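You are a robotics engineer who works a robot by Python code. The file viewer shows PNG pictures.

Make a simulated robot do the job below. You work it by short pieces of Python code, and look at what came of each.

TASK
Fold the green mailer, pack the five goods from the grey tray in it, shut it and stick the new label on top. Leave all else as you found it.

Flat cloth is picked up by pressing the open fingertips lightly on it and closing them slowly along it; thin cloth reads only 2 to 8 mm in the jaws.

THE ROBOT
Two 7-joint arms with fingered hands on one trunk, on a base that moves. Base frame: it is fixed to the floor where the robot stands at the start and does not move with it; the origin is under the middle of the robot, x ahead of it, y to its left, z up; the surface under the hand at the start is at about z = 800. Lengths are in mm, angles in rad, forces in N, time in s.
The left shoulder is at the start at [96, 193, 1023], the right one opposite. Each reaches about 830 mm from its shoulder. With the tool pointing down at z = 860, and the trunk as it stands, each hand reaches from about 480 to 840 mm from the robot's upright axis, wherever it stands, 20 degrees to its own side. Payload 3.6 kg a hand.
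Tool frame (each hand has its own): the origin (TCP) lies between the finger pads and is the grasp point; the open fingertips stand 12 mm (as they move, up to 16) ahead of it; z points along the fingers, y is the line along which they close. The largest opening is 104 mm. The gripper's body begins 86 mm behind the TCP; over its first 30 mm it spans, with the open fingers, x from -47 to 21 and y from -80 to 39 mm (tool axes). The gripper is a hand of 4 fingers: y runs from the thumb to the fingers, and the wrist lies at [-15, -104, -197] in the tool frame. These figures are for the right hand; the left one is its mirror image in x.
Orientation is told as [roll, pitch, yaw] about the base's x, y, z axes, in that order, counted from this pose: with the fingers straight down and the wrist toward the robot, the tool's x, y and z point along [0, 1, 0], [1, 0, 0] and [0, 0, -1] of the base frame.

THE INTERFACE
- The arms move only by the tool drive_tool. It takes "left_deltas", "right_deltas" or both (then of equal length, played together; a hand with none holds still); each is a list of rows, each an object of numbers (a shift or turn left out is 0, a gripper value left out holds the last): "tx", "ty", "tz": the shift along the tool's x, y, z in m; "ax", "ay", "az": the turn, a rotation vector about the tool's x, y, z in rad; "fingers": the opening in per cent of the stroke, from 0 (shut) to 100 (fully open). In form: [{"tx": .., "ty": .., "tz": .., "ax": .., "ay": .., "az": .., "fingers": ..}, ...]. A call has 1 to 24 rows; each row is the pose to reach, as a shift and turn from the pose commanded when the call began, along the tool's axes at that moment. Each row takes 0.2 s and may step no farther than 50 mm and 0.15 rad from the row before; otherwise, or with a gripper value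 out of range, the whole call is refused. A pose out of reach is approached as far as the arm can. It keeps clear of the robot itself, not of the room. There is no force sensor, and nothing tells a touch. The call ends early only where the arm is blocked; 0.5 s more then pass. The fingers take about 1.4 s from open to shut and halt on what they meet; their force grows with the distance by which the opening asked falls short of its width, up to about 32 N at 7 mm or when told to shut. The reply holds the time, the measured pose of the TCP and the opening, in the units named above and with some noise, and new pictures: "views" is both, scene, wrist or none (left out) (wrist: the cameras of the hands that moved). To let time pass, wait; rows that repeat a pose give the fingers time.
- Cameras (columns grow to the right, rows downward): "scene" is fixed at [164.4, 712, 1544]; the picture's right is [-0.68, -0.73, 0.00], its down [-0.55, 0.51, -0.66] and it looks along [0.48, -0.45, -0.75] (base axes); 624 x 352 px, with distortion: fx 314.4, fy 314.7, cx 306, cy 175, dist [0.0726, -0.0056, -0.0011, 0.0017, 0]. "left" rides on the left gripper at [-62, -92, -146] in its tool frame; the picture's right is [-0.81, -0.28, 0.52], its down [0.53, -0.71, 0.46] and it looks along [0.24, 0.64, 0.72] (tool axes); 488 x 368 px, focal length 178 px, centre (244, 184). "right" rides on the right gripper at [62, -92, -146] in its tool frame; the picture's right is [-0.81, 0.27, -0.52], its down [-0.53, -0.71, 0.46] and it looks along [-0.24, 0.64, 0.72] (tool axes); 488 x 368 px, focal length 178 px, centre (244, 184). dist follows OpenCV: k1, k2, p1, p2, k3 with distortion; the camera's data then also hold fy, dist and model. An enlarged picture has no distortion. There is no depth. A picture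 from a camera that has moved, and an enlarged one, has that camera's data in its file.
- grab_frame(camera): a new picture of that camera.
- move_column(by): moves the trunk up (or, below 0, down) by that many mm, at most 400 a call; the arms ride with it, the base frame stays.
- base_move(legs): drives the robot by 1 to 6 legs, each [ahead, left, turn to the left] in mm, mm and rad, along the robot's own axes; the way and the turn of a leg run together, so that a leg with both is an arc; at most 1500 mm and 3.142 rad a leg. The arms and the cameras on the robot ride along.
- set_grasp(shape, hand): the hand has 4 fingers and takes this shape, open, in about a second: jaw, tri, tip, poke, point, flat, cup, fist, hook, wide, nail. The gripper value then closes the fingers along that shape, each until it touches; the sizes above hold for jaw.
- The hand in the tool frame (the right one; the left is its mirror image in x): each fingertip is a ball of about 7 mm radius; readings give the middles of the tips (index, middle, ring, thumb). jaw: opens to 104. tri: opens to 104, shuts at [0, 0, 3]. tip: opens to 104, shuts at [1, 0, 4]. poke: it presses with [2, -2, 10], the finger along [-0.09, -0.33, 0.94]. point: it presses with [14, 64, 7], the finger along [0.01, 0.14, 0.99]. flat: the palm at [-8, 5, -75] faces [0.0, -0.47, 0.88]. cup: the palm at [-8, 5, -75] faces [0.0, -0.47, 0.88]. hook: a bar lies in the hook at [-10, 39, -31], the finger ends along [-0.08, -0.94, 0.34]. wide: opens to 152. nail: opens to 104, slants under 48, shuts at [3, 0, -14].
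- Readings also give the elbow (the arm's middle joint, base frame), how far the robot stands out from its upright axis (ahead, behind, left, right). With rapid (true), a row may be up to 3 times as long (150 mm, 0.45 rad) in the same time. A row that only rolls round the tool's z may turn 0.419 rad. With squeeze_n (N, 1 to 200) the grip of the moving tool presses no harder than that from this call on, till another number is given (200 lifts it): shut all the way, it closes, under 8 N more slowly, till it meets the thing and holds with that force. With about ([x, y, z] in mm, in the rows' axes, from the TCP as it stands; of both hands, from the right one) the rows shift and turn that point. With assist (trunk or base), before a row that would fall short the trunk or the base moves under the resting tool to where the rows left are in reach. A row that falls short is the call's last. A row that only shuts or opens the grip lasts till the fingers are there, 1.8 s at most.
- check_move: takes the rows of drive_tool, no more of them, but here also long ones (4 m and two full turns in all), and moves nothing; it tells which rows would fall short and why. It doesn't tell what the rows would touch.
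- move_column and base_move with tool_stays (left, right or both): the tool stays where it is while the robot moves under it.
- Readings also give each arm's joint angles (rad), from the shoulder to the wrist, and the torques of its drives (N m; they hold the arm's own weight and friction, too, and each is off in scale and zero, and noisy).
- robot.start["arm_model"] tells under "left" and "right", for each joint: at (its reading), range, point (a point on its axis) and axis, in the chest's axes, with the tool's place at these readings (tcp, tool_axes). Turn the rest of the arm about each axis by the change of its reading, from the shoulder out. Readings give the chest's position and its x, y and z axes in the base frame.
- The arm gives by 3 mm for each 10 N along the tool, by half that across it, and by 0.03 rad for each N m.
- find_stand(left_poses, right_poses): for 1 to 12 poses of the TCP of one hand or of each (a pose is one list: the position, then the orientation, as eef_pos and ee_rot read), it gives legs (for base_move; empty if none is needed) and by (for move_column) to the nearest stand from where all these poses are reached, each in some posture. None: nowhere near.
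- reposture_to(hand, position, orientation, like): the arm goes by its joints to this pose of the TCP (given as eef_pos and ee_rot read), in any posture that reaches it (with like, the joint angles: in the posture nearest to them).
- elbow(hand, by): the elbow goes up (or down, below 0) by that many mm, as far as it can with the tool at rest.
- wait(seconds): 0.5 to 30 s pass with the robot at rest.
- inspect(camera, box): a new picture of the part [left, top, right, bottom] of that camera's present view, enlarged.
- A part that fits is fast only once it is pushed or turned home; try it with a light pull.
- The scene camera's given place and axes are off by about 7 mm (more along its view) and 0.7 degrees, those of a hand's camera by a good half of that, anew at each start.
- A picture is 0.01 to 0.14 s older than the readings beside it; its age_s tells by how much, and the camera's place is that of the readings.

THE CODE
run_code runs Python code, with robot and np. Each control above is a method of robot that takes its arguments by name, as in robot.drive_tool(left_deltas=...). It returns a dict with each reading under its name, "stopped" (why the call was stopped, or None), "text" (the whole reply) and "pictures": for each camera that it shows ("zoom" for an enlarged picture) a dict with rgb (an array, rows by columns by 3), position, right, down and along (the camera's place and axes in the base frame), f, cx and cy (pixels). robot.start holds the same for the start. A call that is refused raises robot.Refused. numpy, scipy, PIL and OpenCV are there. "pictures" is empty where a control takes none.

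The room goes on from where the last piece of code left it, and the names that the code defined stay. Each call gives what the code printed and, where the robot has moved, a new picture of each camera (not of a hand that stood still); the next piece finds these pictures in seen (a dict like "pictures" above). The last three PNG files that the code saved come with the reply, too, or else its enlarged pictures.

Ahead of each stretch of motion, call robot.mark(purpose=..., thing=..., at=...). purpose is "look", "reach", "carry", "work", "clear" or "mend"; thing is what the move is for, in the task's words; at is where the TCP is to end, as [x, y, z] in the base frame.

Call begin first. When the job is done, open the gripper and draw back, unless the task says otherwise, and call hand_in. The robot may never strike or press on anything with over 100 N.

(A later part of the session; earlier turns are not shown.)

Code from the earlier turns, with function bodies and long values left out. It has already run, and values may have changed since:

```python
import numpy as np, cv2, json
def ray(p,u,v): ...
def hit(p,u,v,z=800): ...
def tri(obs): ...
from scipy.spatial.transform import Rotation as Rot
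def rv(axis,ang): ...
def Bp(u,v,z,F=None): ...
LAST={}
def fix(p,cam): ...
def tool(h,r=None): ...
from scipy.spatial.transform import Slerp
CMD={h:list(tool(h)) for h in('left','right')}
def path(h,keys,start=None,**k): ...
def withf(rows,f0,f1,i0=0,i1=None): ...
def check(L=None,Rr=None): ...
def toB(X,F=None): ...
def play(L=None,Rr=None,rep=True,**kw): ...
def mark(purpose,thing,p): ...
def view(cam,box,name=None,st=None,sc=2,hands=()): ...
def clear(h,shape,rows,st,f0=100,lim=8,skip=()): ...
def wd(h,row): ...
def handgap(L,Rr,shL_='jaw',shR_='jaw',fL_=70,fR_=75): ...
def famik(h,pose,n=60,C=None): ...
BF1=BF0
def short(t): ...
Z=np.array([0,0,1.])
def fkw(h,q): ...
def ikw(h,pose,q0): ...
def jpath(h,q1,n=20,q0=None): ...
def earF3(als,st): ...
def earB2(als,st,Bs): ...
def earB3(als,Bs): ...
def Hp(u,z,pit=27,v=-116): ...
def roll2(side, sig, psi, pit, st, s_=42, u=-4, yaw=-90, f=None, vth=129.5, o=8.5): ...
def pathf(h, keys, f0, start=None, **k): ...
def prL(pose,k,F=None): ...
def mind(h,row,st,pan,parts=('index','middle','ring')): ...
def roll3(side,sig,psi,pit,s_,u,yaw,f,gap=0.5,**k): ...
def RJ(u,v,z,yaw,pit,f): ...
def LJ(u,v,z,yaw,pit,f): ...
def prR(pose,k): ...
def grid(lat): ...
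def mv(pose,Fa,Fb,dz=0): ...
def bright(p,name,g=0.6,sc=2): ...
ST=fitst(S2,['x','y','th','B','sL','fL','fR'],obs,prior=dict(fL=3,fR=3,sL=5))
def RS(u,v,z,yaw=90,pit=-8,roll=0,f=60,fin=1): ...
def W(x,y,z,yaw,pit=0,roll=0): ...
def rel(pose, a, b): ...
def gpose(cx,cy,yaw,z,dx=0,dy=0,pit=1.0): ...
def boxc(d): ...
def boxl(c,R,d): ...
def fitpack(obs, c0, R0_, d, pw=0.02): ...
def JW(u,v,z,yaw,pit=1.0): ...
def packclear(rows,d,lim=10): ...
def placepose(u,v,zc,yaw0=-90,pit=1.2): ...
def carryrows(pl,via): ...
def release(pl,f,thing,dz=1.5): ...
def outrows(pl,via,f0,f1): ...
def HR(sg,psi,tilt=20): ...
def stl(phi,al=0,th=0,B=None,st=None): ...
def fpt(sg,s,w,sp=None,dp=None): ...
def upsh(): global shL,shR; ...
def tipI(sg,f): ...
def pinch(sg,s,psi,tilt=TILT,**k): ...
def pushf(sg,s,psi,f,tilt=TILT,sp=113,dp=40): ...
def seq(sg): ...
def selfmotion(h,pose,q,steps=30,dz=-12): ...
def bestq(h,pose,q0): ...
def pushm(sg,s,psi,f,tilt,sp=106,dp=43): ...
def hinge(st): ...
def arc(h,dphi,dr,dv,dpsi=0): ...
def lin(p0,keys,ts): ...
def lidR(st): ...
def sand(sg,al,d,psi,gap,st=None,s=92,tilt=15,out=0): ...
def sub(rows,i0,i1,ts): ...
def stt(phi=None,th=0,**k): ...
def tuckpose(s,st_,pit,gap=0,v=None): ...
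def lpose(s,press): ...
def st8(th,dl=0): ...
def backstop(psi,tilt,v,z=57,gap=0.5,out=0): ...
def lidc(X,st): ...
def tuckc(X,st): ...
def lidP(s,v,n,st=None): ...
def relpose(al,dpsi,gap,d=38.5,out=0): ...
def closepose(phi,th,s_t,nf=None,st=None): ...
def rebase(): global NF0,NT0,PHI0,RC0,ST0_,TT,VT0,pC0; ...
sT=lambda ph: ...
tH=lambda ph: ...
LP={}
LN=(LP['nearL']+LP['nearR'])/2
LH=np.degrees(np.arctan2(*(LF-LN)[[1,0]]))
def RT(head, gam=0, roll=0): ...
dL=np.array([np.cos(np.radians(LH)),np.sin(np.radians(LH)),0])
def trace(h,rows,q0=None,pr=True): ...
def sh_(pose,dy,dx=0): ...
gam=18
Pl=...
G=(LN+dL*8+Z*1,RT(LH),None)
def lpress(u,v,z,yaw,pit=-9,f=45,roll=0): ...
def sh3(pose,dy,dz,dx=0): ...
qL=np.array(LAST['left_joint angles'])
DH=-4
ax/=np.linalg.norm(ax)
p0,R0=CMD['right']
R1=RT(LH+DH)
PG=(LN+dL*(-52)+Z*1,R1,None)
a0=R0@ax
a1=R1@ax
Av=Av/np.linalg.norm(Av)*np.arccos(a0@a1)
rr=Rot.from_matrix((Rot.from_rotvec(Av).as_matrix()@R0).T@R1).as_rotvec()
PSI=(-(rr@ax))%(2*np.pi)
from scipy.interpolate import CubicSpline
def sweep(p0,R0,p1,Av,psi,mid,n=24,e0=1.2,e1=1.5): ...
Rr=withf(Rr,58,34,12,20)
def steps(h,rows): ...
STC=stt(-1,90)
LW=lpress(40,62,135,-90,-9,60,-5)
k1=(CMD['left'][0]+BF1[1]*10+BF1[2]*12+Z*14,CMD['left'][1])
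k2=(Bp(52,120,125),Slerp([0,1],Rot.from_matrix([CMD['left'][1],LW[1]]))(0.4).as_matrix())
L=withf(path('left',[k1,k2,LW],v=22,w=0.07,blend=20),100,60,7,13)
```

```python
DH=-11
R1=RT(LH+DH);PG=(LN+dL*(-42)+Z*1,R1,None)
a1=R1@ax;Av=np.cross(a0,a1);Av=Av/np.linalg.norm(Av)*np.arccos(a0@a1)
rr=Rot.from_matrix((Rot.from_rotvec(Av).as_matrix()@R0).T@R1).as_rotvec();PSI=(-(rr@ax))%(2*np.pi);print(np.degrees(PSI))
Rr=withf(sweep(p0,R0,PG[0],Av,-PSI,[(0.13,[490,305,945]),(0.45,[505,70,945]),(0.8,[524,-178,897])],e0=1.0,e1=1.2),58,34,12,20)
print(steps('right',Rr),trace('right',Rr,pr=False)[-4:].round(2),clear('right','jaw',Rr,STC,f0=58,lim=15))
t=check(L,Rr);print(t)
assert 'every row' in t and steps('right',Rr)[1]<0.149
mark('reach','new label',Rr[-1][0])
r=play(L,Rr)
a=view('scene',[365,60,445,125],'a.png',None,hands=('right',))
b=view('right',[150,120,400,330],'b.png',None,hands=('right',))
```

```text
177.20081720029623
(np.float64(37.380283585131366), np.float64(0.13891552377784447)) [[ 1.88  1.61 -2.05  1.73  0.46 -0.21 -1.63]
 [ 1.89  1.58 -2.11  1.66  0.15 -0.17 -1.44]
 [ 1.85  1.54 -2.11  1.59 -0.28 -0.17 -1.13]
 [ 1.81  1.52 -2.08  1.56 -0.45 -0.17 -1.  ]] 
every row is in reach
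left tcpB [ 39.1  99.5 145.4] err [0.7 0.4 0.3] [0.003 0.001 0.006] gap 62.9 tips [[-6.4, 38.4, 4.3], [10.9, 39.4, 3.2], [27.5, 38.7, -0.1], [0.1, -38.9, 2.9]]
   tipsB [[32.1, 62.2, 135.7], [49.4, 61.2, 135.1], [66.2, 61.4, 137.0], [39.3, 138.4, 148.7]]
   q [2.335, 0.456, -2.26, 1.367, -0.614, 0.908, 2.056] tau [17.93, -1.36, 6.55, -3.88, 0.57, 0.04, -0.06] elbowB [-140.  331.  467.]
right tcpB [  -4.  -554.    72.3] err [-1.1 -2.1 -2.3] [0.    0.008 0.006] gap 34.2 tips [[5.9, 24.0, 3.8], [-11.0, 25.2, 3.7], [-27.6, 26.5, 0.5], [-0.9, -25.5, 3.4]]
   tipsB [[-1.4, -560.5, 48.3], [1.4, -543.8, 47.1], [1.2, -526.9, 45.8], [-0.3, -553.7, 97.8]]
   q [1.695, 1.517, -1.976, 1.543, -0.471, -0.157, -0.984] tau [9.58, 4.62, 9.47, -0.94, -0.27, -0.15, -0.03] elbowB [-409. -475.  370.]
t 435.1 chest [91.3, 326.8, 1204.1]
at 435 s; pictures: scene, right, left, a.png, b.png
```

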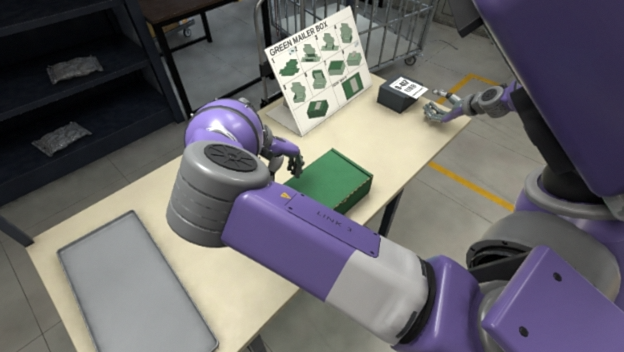

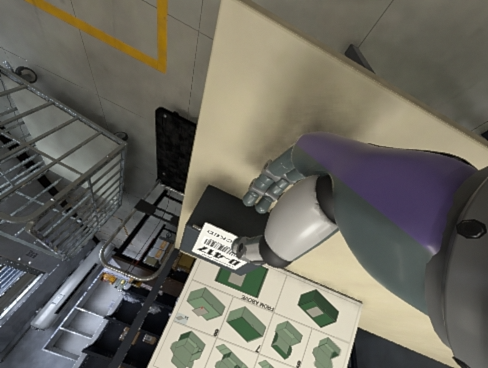

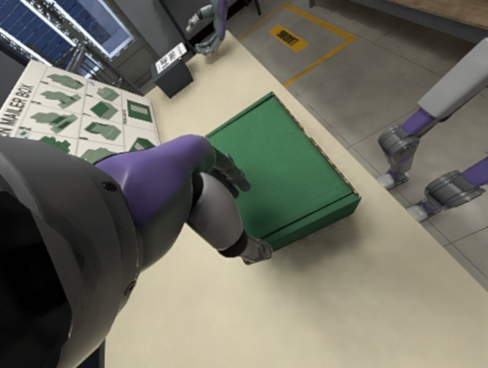

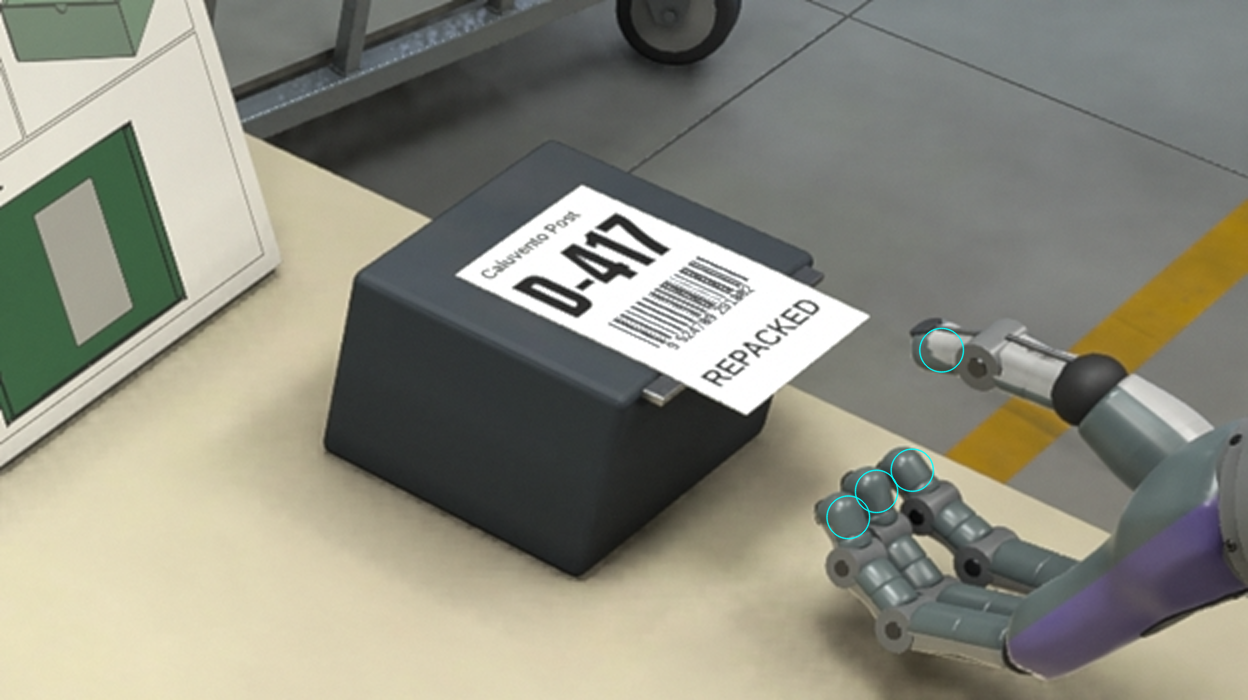

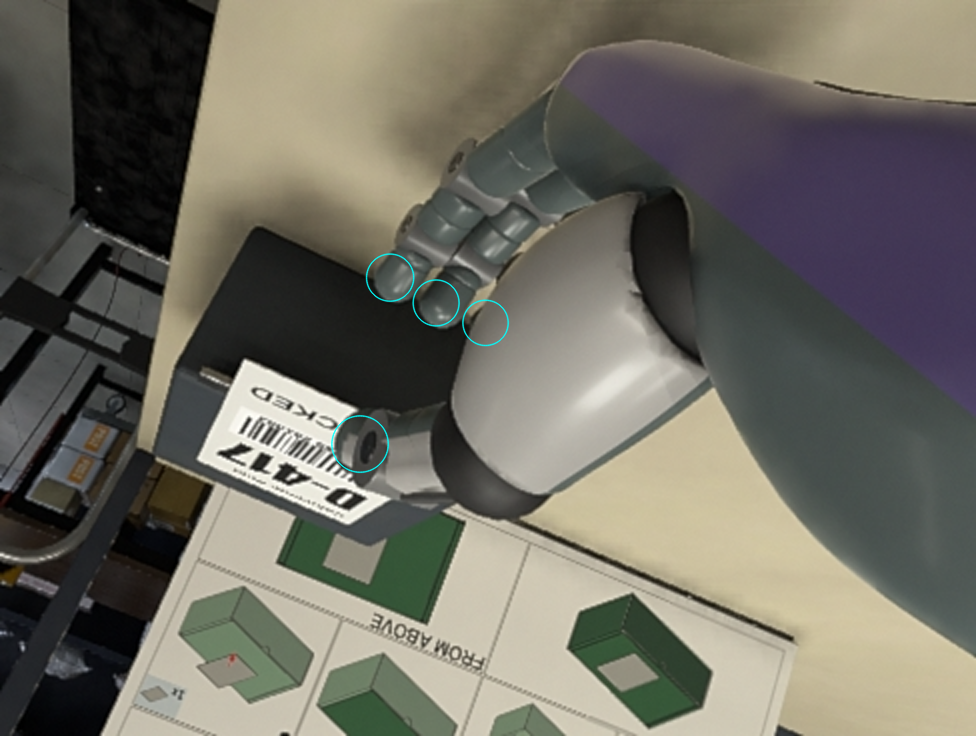

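```python
for k,(c_,r_),(sc_,sr_) in (('nearR',(244,358),(869,316)),('farR',(197,459),(582,184)),('farL',(350,524),(455,274))):
    X,e=tri([(b,c_/2,r_/2),(a,sc_/2,sr_/2)]);print(k,X.round(1),np.round(e,1),LP[k].round(1),'off ray',np.linalg.norm(np.cross(LP[k]-b['position'],ray(b,c_/2,r_/2))).round(1),hit(b,c_/2,r_/2,874).round(1))
print(tool('right')[0],CMD['right'][0])
G=(LN+dL*7+Z*2.0,R1,None)
Tc=np.array([[6,7,4],[-11,7,4],[-27,8,0],[0,-8,3]]);print(((G[0]+Tc@R1.T-LN)@np.array([dL,np.cross(Z,dL),Z]).T).round(1))
Rr=path('right',[G],v=14,e0=1,e1=2);print(len(Rr),trace('right',Rr,pr=False).round(2));print(check(None,Rr))
```

```text
nearR [ 597.4 -277.6  872.9] [1.5 1.5] [ 597.5 -278.8  873.6] off ray 2.7 [ 591.7 -277.2  874. ]
farR [ 711.  -272.1  873.8] [1.9 1.9] [ 711.3 -274.1  874.2] off ray 3.6 [ 704.2 -271.5  874. ]
farL [ 707.1 -195.4  873.8] [2.1 2.1] [ 707.7 -197.6  874.2] off ray 4.1 [ 699.4 -196.7  874. ]
[ 552.6 -244.2  872.3] [ 553.65391101 -242.09084597  874.59959456]
[[ 9.8 -6.7 -5. ]
 [13.  10.  -5. ]
 [12.2 26.5 -6. ]
 [ 9.9 -0.6 10. ]]
6 [[ 1.71  1.51 -1.98  1.54 -0.44 -0.16 -1.01]
 [ 1.73  1.48 -2.    1.51 -0.39 -0.16 -1.05]
 [ 1.75  1.45 -2.01  1.48 -0.34 -0.15 -1.08]
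 [ 1.78  1.41 -2.03  1.44 -0.31 -0.14 -1.1 ]
 [ 1.79  1.39 -2.05  1.42 -0.29 -0.14 -1.11]
 [ 1.8   1.38 -2.05  1.41 -0.28 -0.13 -1.11]]
every row is in reach
at 435 s; pictures: scene
```

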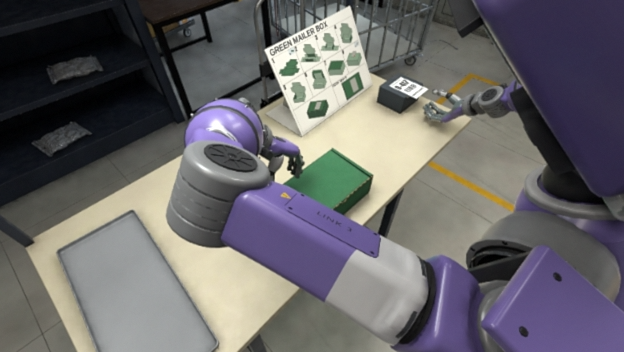

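```python
G=(LN+dL*7.5+Z*1.4+np.array([0,2.5,0]),R1,None)
Rr=withf(path('right',[G],v=14,e0=1,e1=2),34,20,2,6)+[(G[0],G[1],0)]
mark('reach','new label',G[0])
r=play(None,Rr)
a=view('scene',[365,60,445,125],'a.png',None,hands=('right',))
b=view('right',[170,150,330,300],'b.png',None,hands=('right',))
c=view('left',[145,10,240,95],'c.png',None)
```

```text
right tcpB [  47.7 -550.5   75.3] err [ 1.  -1.6  0.3] [0.001 0.005 0.002] gap 0.1 tips [[5.1, 4.9, 2.6], [-10.0, 5.5, 2.9], [-28.5, 0.8, 1.1], [0.0, -4.3, 1.1]]
   tipsB [[49.3, -556.0, 70.4], [52.3, -541.2, 69.8], [53.9, -522.7, 74.5], [48.8, -550.7, 79.6]]
   q [1.819, 1.374, -2.075, 1.405, -0.236, -0.131, -1.147] tau [11.5, 2.85, 6.36, -0.89, -0.04, 0.13, -0.07] elbowB [-366. -464.  364.]
t 438.3 chest [91.1, 326.9, 1204.0]
at 438 s; pictures: scene, right, a.png, b.png, c.png
```

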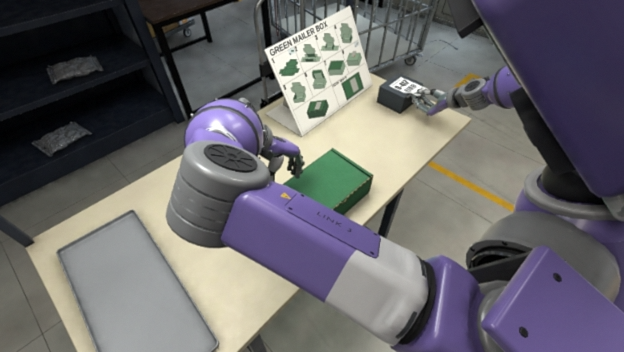

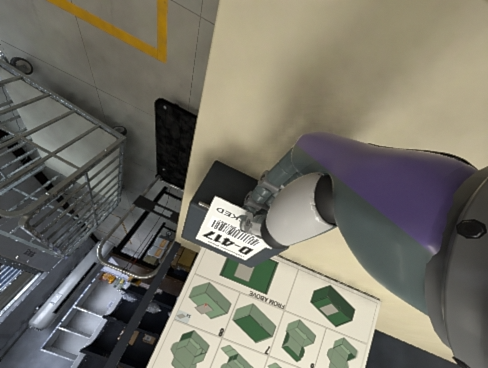

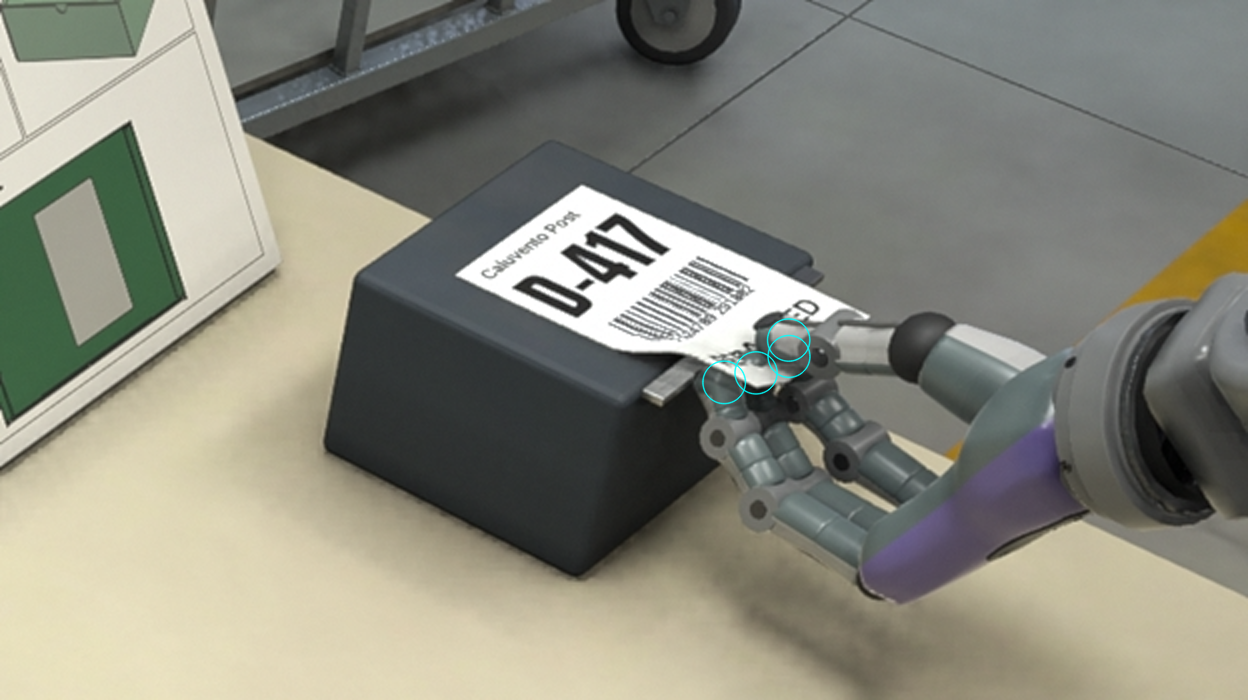

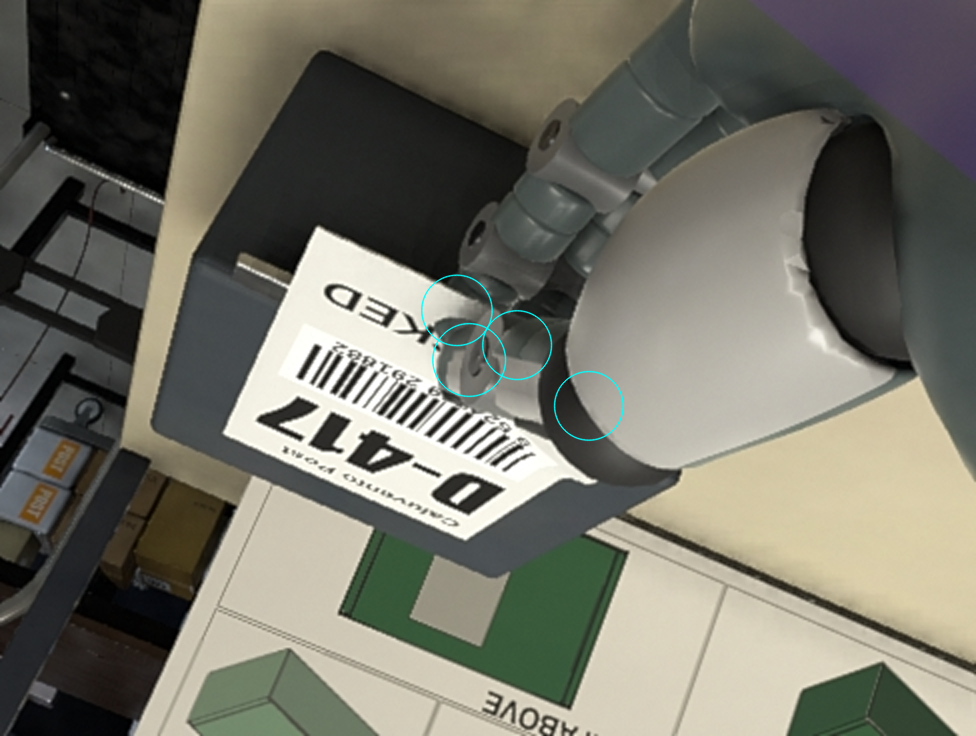

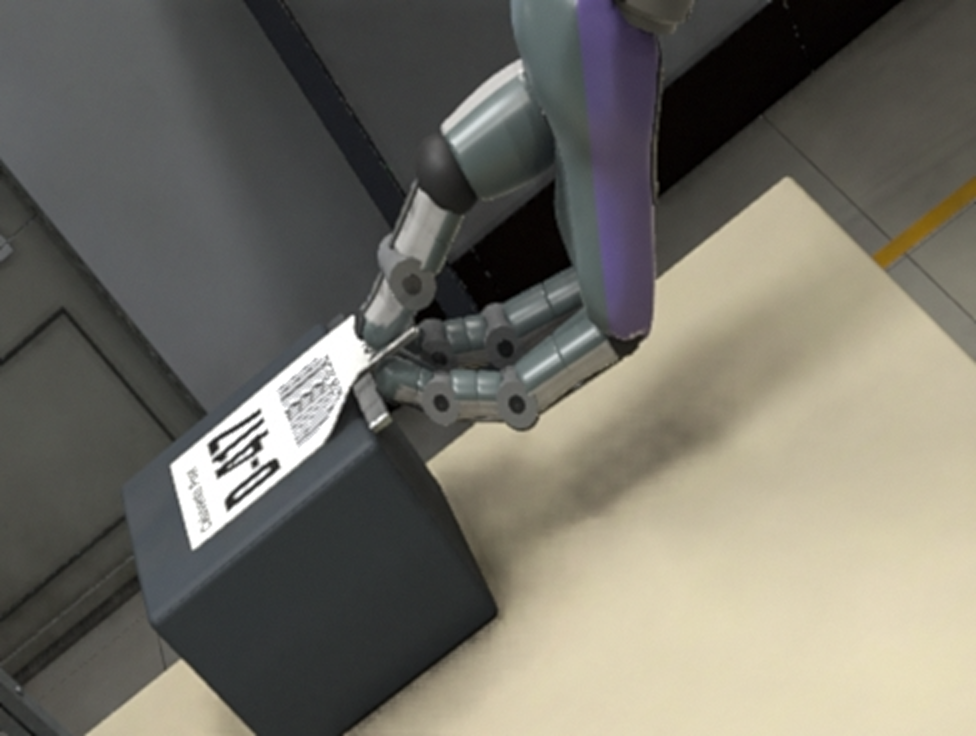

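```python
sideL=np.cross(Z,dL)
def peel(x,z,g): return (G[0]+dL*x+Z*z,rv(sideL,np.radians(g))@R1,None)
Rr=[peel(*k) for k in [(0.3,4,2),(1.5,12,6),(3.5,21,10),(5.5,31,14),(7,41,17),(8,51,19),(8,61,20),(6,70,20),(3,76,20)]]
print(trace('right',Rr,pr=False)[[0,3,-1]].round(2));t=check(None,Rr);print(t);assert 'every row' in t
mark('work','new label',Rr[-1][0])
r=play(None,Rr)
a=view('scene',[365,50,455,125],'a.png',None,hands=('right',))
b=view('right',[170,150,330,300],'b.png',None,hands=('right',))
c=view('left',[130,0,230,90],'c.png',None)
```

```text
[[ 2.02  1.36 -2.29  1.43 -0.08 -0.14 -1.27]
 [ 2.39  1.33 -2.54  1.44  1.36 -0.34 -2.67]
 [ 2.57  1.36 -2.51  1.46  1.49 -0.63 -2.85]]
every row is in reach
right tcpB [  50.2 -549.1  149.8] err [ 0.5 -0.2 -1.2] [0.001 0.004 0.001] gap 0.2 tips [[5.5, 4.9, 3.7], [-6.2, 5.3, 3.1], [-28.5, 0.8, 1.1], [0.7, -3.1, 1.3]]
   tipsB [[51.0, -555.2, 144.3], [52.3, -543.6, 143.4], [55.7, -521.3, 146.8], [52.4, -550.0, 152.3]]
   q [1.745, 1.431, -1.508, 1.463, 1.351, -0.801, -2.89] tau [14.55, 3.89, 10.81, -0.5, -0.23, 0.82, -0.06] elbowB [-375. -470.  375.]
t 441.8 chest [90.0, 325.5, 1202.5]
at 442 s; pictures: scene, right, a.png, b.png, c.png
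```

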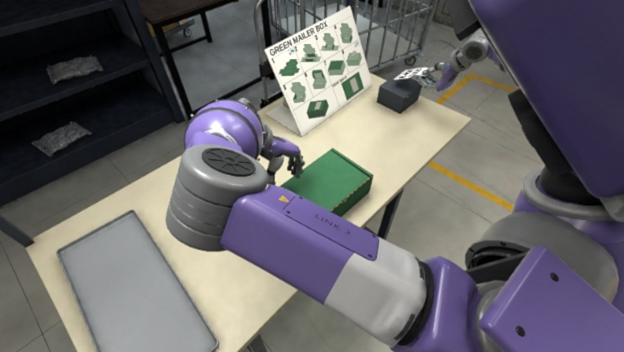

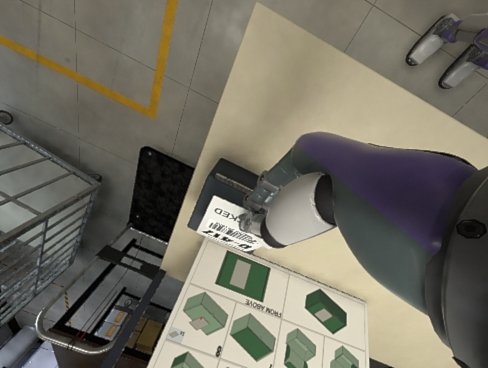

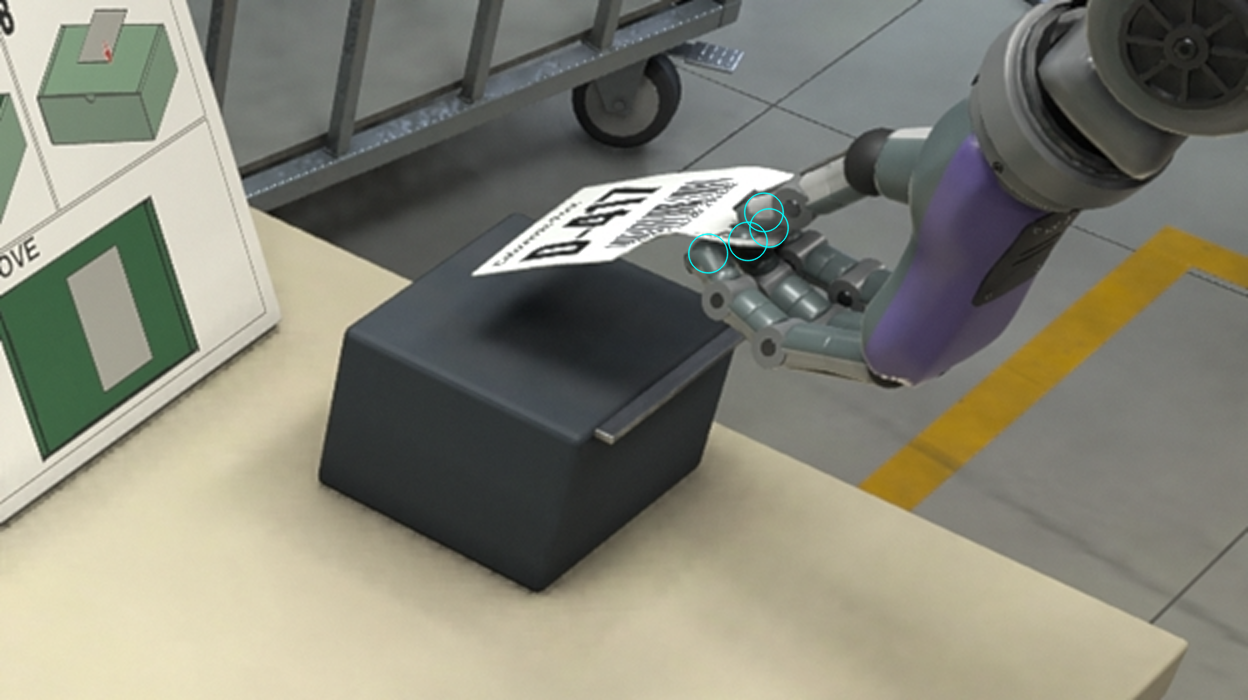

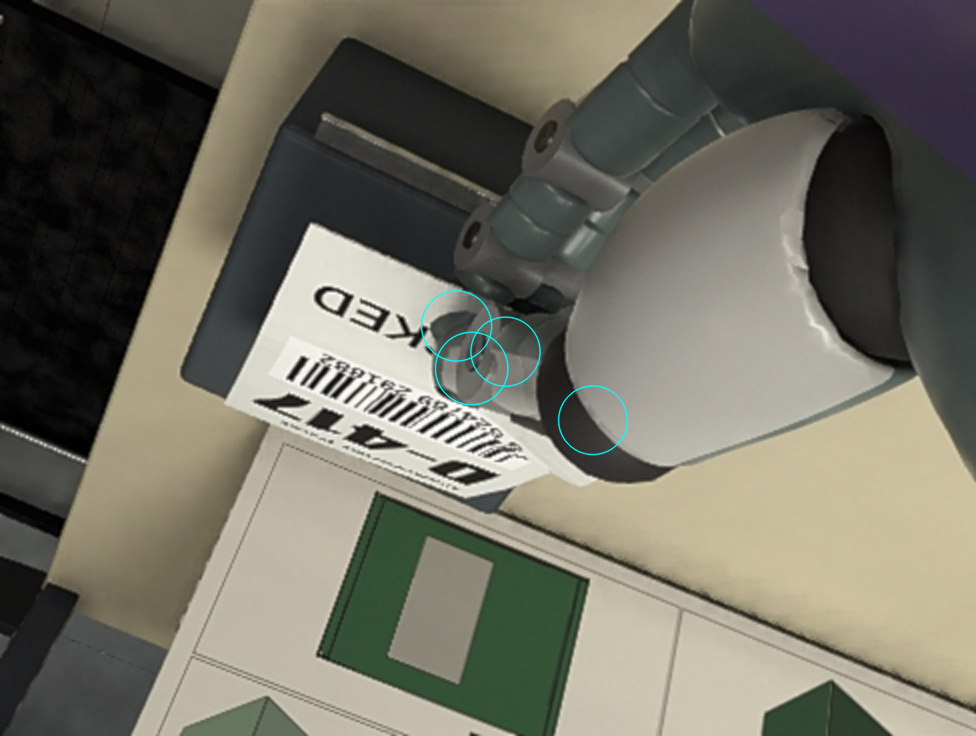

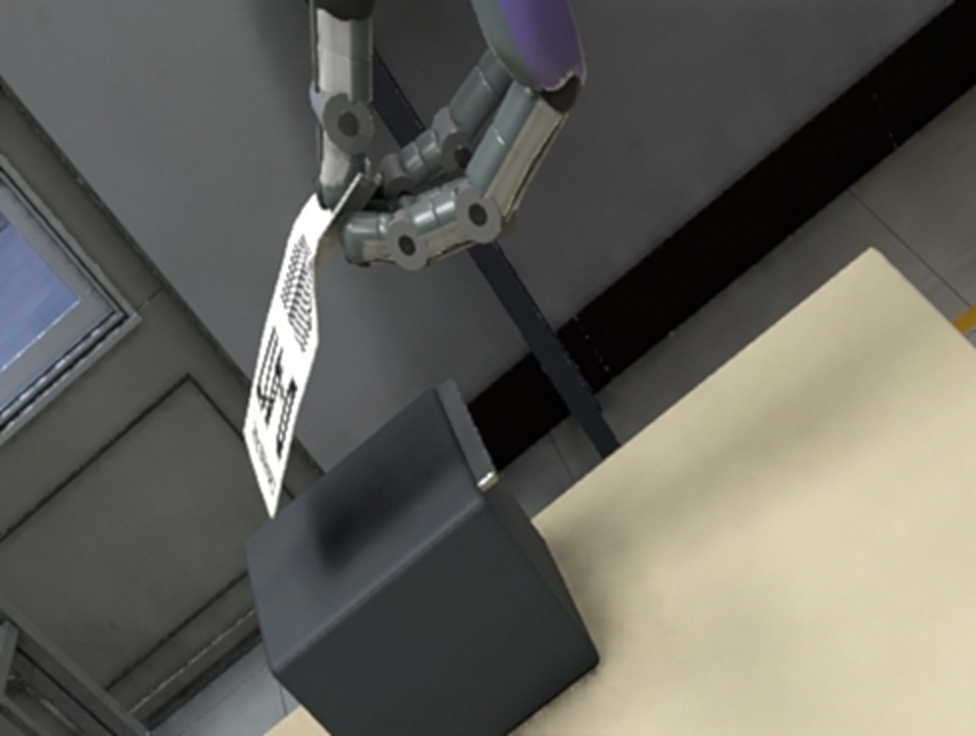

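```python
pt,Rt=tool('right')
FLc,e1=tri([(a,472/2,274/2),(c,272/2,516/2),(b,465/2,503/2)]);FRc,e2=tri([(a,582/2,188/2),(c,244/2,431/2),(b,225/2,400/2)]);NRc,e3=tri([(a,796/2,174/2),(b,310/2,222/2)])
print(FLc.round(1),FRc.round(1),NRc.round(1),np.round(e1+e2+e3,1),np.linalg.norm(FLc-FRc),np.linalg.norm(NRc-FRc),pt)
FLt=(FLc-pt)@Rt;FRt=(FRc-pt)@Rt;print(FLt.round(1),FRt.round(1),((NRc-pt)@Rt).round(1))
print('edge heading',np.degrees(np.arctan2(*(FLc-FRc)[[1,0]]))-90,'centre rel',(((FLc+FRc)/2-pt)@np.array([dL,sideL,Z]).T).round(1))
bs=view('scene',[280,135,385,225],'a.png',stt(-1,90))
bl=view('left',[190,80,380,270],'b.png',stt(-1,90))
```

```text
[ 696.5 -199.8  903.3] [ 700.5 -276.   905.9] [ 613.2 -278.9  941.6] [1.2 1.7 0.6 2.1 1.2 1.1 8.  8. ] 76.44194715447253 94.35378145774135 [ 606.6 -237.7  949.8]
[-52.9  12.1  93.5] [ 22.1   9.3 107.9] [39.2  5.9 15.1]
edge heading 2.968665945541346 centre rel [ 91.8  -3.9 -45.2]
at 442 s; pictures: a.png, b.png
```

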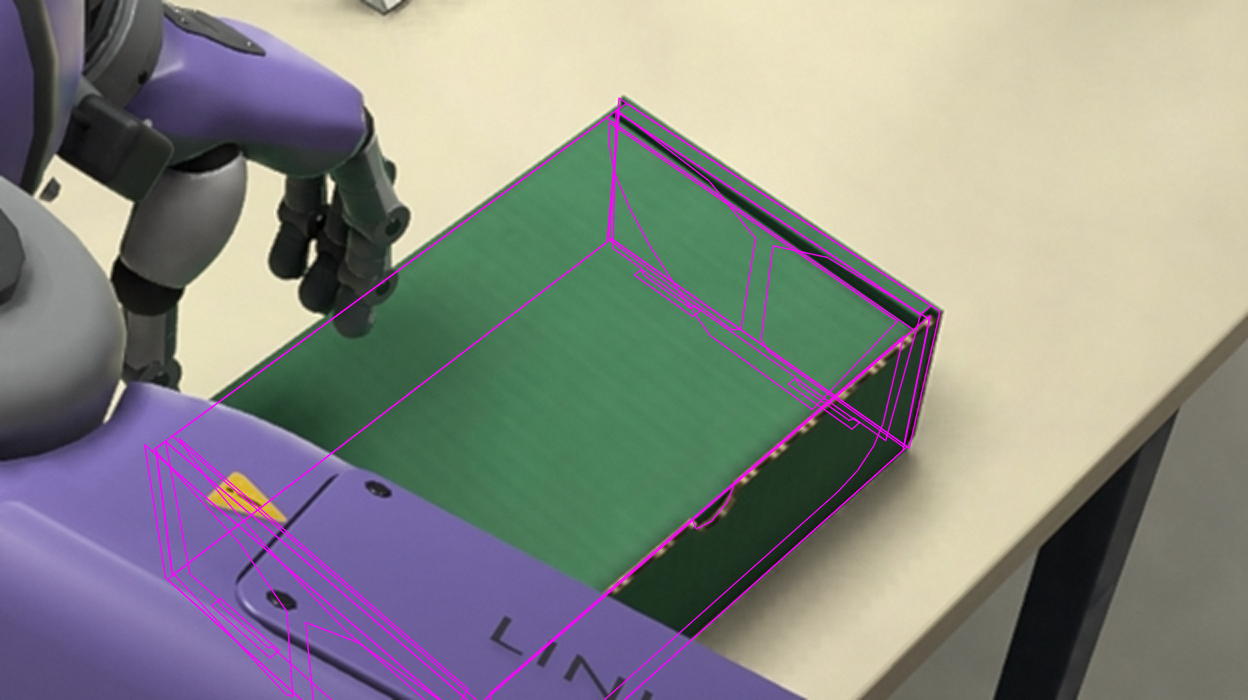

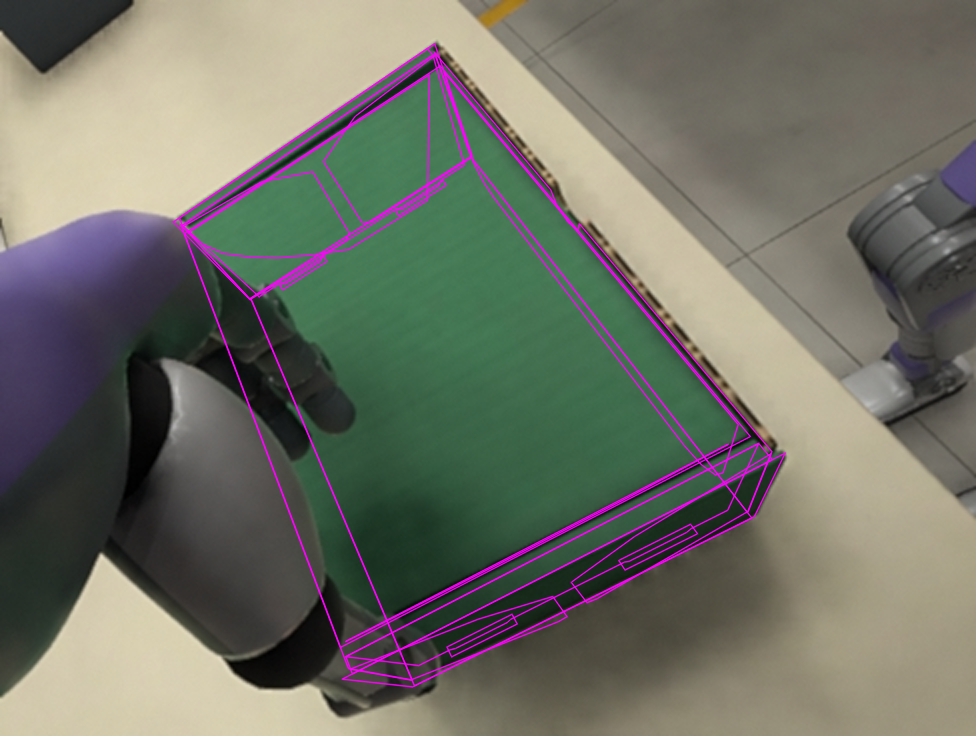

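```python
sc_=fix(robot.grab_frame(camera='scene')['pictures']['scene'],'scene')
print('board',hit(sc_,304,135,800).round(),hit(sc_,375,86,800).round())
pc,Rc=CMD['right'];FC=((FLc+FRc)/2-pt)@Rt
hd=np.degrees(np.arctan2(*(FLc-FRc)[[1,0]]))-90
RL_=rv(BF1[1],np.radians(1.2))@rv(Z,np.radians(ST['th']-hd))@Rc
print('corners',toB(Bp(0,0,0)+RL_@FLt).round(1),toB(Bp(0,0,0)+RL_@FRt).round(1))
def laypose(u,v,z,R=None):
    R=RL_ if R is None else R
    return Bp(u,v,z)-R@FC,R,None
HV=laypose(56.5,-19.5,81+14);print(HV[0].round(1),toB(HV[0]).round(1))
Rr=path('right',[(np.array([545,-130,968.]),Slerp([0,1],Rot.from_matrix([Rc,RL_]))(0.3).as_matrix()),(np.array([508,200,965.]),RL_),HV],v=32,blend=70,e0=2.5,e1=3)
print(len(Rr),steps('right',Rr));Q=trace('right',Rr,pr=False);print(Q[::3].round(2),Q[-1].round(2));print([ (x[0]+x[1]@FC).round().tolist() for x in Rr[::2]])
print(clear('right','jaw',Rr,STC,f0=0,lim=20),min(handgap([(CMD['left'][0],CMD['left'][1],None)],Rr,fL_=60,fR_=0)));print(check(None,Rr))
```

```text
board [789. 153. 800.] [ 807. -257.  800.]
corners [ 92.   34.  -45.6] [ 91.9 -42.4 -44.4]
[505.1 293.3 940. ] [-35.4 -15.3 140. ]
20 (np.float64(31.8544034684747), np.float64(0.0023255370473074543))
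[[ 1.75  1.44 -1.51  1.5   1.32 -0.81 -2.85]
 [ 1.75  1.55 -1.51  1.88  1.11 -0.9  -2.51]
 [ 1.75  1.51 -1.51  2.18  0.92 -1.08 -2.16]
 [ 1.75  1.3  -1.52  2.34  0.8  -1.33 -1.86]
 [ 1.75  0.99 -1.53  2.39  0.75 -1.6  -1.59]
 [ 1.73  0.63 -1.55  2.31  0.74 -1.8  -1.4 ]
 [ 1.7   0.37 -1.58  2.16  0.7  -1.86 -1.31]] [ 1.69  0.35 -1.58  2.15  0.7  -1.86 -1.31]
[[695.0, -232.0, 907.0], [670.0, -189.0, 914.0], [643.0, -132.0, 921.0], [630.0, -69.0, 922.0], [623.0, -6.0, 922.0], [616.0, 57.0, 921.0], [609.0, 120.0, 921.0], [602.0, 183.0, 918.0], [599.0, 246.0, 907.0], [597.0, 287.0, 896.0]]
 66
every row is in reach
at 442 s; pictures: scene
```

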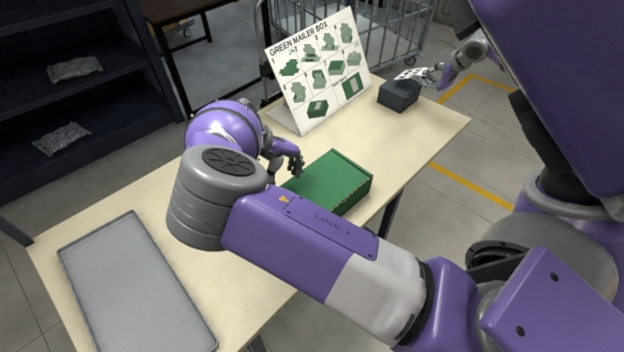

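```python
print(check(None,Rr[1::2]+[(HV[0]-Z*28-BF1[1]*7,HV[1],None)]))
mark('carry','new label',HV[0])
r=play(None,Rr)
a=view('scene',[280,135,385,225],'a.png',None)
b=view('right',[150,130,350,320],'b.png',None)
c=view('left',[190,80,380,270],'c.png',None)
```

```text
every row is in reach
right tcpB [-37.5 -15.5 141. ] err [-2.1 -0.2  1. ] [ 0.     0.002 -0.   ] gap 0.1 tips [[5.5, 4.9, 3.7], [-8.0, 5.1, 3.7], [-28.5, 0.8, 1.1], [0.7, -3.1, 1.3]]
   tipsB [[-36.9, -21.5, 135.4], [-34.4, -8.2, 134.6], [-31.3, 12.3, 138.6], [-35.4, -16.5, 143.5]]
   q [1.745, 0.36, -1.63, 2.155, 0.738, -1.829, -1.265] tau [18.87, 0.41, 8.89, 1.05, -0.49, 0.09, -0.09] elbowB [-148. -253.  310.]
t 446.2 chest [90.8, 326.6, 1202.1]
at 446 s; pictures: scene, right, a.png, b.png, c.png
```

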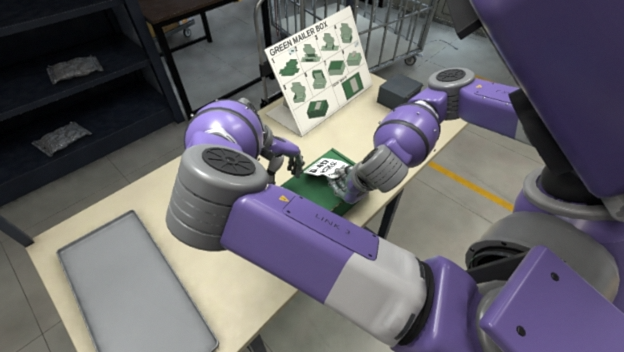

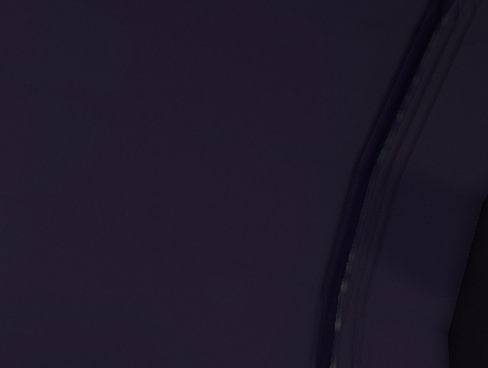

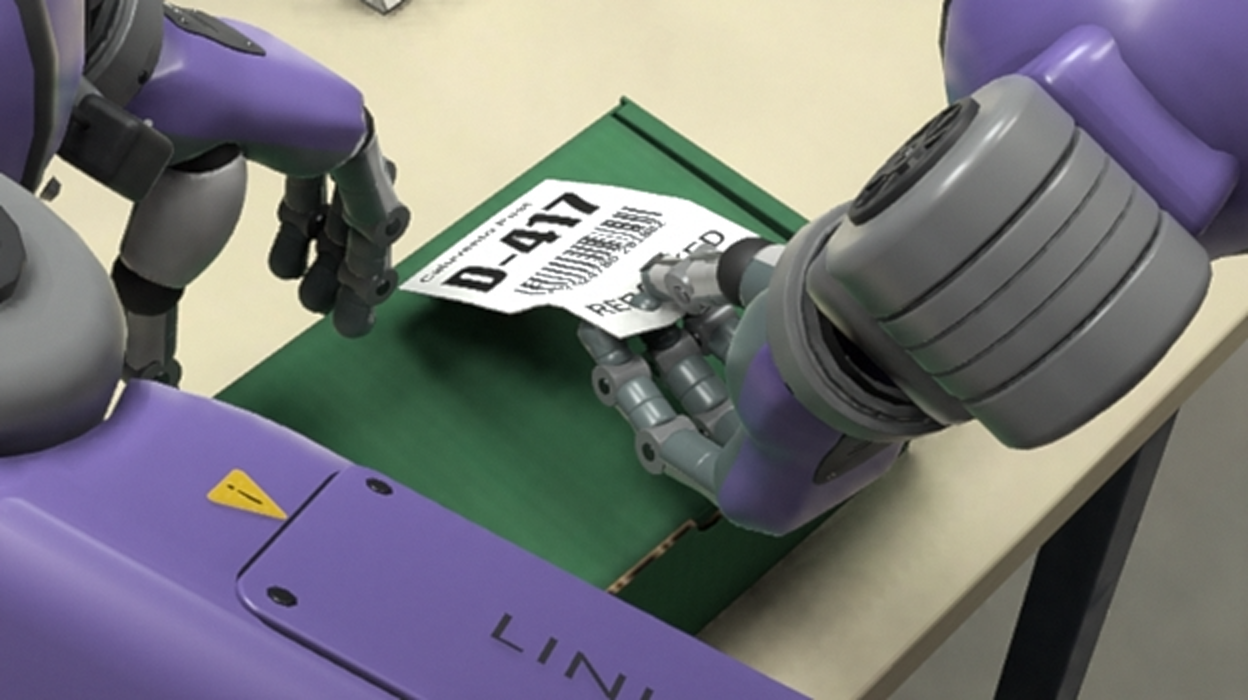

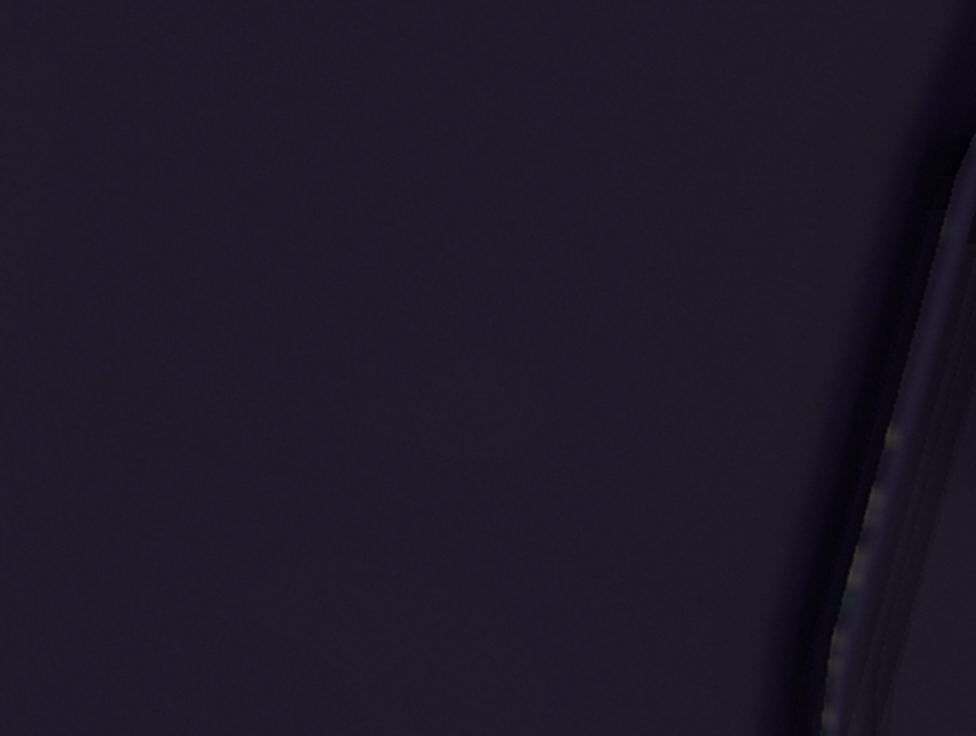

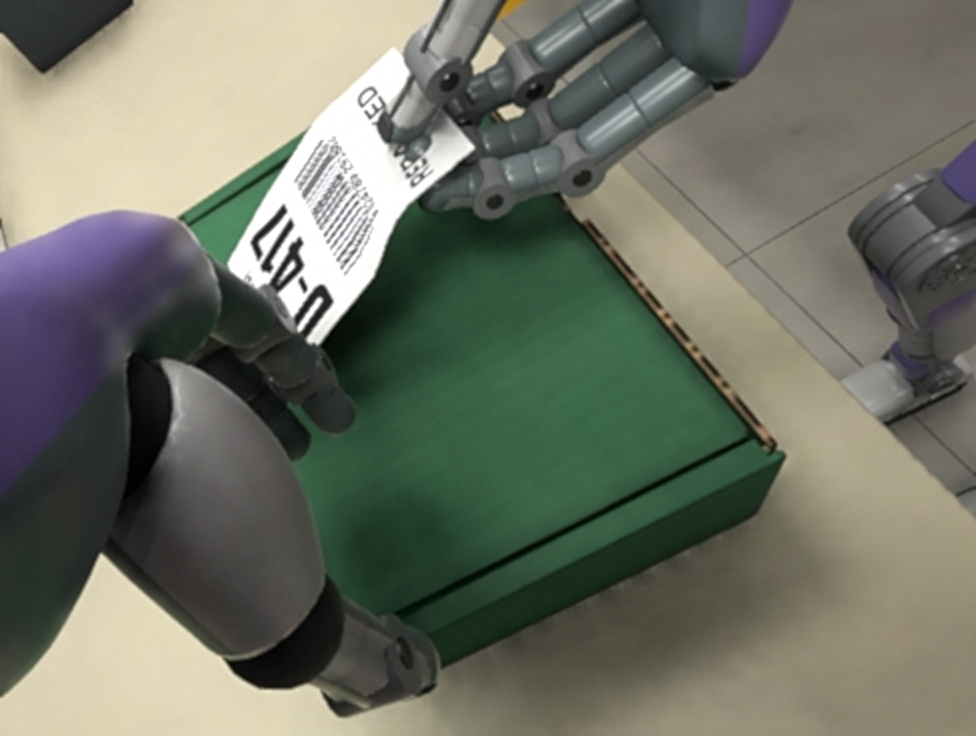

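```python
pt,Rt=tool('right')
for nm,Xt,(c_,r_) in (('farL',FLt,(398,288)),('farR',FRt,(546,180))):
    X=pt+Rt@Xt;print(nm,toB(X).round(1),toB(hit(a,c_/2,r_/2,X[2])).round(1))
X,e=tri([(a,621/2,338/2),(c,473/2,149/2)]);print('nearL',toB(X).round(1),e)
X,e=tri([(a,546/2,180/2),(c,222/2,278/2)]);print('farR?',toB(X).round(1),e)
print('box corners',toB(hit(a,623/2,96/2,883)).round(1),toB(hit(c,784/2,456/2,883)).round(1))
```

```text
farL [54.4 18.5 95.3] [58.4 17.  95.3]
farR [ 54.2 -57.9  96.4] [ 57.2 -57.5  96.4]
nearL [-44.5  17.3 153. ] [0.31083953987794144, 0.3108395398779502]
farR? [ 63.9 -64.9  84.6] [1.0089617154590997, 1.0089617154590527]
box corners [  76.  -120.8   83. ] [-76.3 121.2  83. ]
at 446 s; pictures: none, as the robot has not moved
```

```python
pc,Rc=CMD['right']
Rr=[(pc-Z*dz+BF1[1]*du+BF1[2]*0.4,Rc,None) for dz,du in ((4,0.3),(10,0.6),(16,0.3),(21,-0.8),(25,-2))]
LPz=85.2
LP1=lpress(42,-19.5,LPz,-90,-9,60,-5)
L=path('left',[lpress(42,10,128,-90,-9,60,-5),lpress(42,-19.5,104,-90,-9,60,-5),LP1],v=16,blend=16,e0=2,e1=3)
TL=np.array(LAST['left_fingertips']);print(len(L),[toB(x[0]+x[1]@TL[0]).round().tolist() for x in L],toB(LP1[0]+TL@LP1[1].T).round(1))
print(handgap(L,Rr,fL_=60,fR_=0),clear('right','jaw',[(Rr[-1][0],Rc,22)],STC,lim=15),clear('left','jaw',L,STC,f0=60));t=check(L,Rr);print(t);assert 'every row' in t
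mark('work','new label',Rr[-1][0])
r=play(L,Rr)
a=view('scene',[280,135,385,225],'a.png',None)
c=view('left',[190,100,360,260],'c.png',None)
```

```text
10 [[31.0, 58.0, 135.0], [32.0, 48.0, 134.0], [32.0, 34.0, 132.0], [33.0, 20.0, 130.0], [33.0, 6.0, 125.0], [33.0, -5.0, 116.0], [33.0, -15.0, 106.0], [33.0, -19.0, 95.0], [33.0, -20.0, 88.0], [33.0, -20.0, 86.0]] [[ 33.1 -19.7  85.6]
 [ 50.4 -20.8  85.1]
 [ 67.3 -20.6  87. ]
 [ 40.8  56.5  98.5]]
[65, 60, 56, 55, 55, 51, 50, 50, 50, 50] index-F:4.7@0 index-lid:6.5@0 index-tuck:7.4@0 middle-F:6.1@0 middle-lid:5.5@0 middle-tuck:6.5@0 ring-F:4.5@0 ring-lid:4.6@0 ring-tuck:6.3@0 index-lid:-2@9 middle-lid:-3.8@9 ring-lid:-2.1@9 ring-B:2.7@9
every row is in reach
left tcpB [41.7 16.2 97.6] err [ 1.4 -1.4  2.3] [-0.008 -0.003  0.   ] gap 62.4 tips [[-5.7, 37.3, 3.7], [11.4, 36.7, 2.5], [27.5, 38.7, -0.1], [0.1, -38.9, 2.9]]
   tipsB [[35.3, -20.2, 88.9], [52.4, -19.7, 88.8], [68.7, -22.1, 89.7], [42.1, 55.1, 100.5]]
   q [2.194, 0.253, -2.208, 1.225, -0.646, 0.824, 2.131] tau [14.01, -0.36, 3.58, -2.86, -0.29, -0.1, -0.15] elbowB [-118.  266.  429.]
right tcpB [-38.7 -16.1 113.7] err [-1.2 -1.3 -1.3] [ 0.001  0.002 -0.   ] gap 0.1 tips [[6.7, 4.6, 3.6], [-8.5, 4.8, 3.3], [-28.5, 0.8, 1.1], [2.8, -3.8, 1.5]]
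   tipsB [[-38.2, -23.3, 108.4], [-35.6, -8.3, 107.7], [-32.5, 11.6, 111.3], [-36.5, -19.3, 116.9]]
   q [1.703, 0.358, -1.679, 2.124, 0.674, -1.787, -1.257] tau [19.08, -0.99, 9.63, 1.93, -0.4, -0.05, -0.05] elbowB [-153. -253.  296.]
t 448.6 chest [90.3, 326.4, 1202.2]
at 449 s; pictures: scene, right, left, a.png, c.png
```

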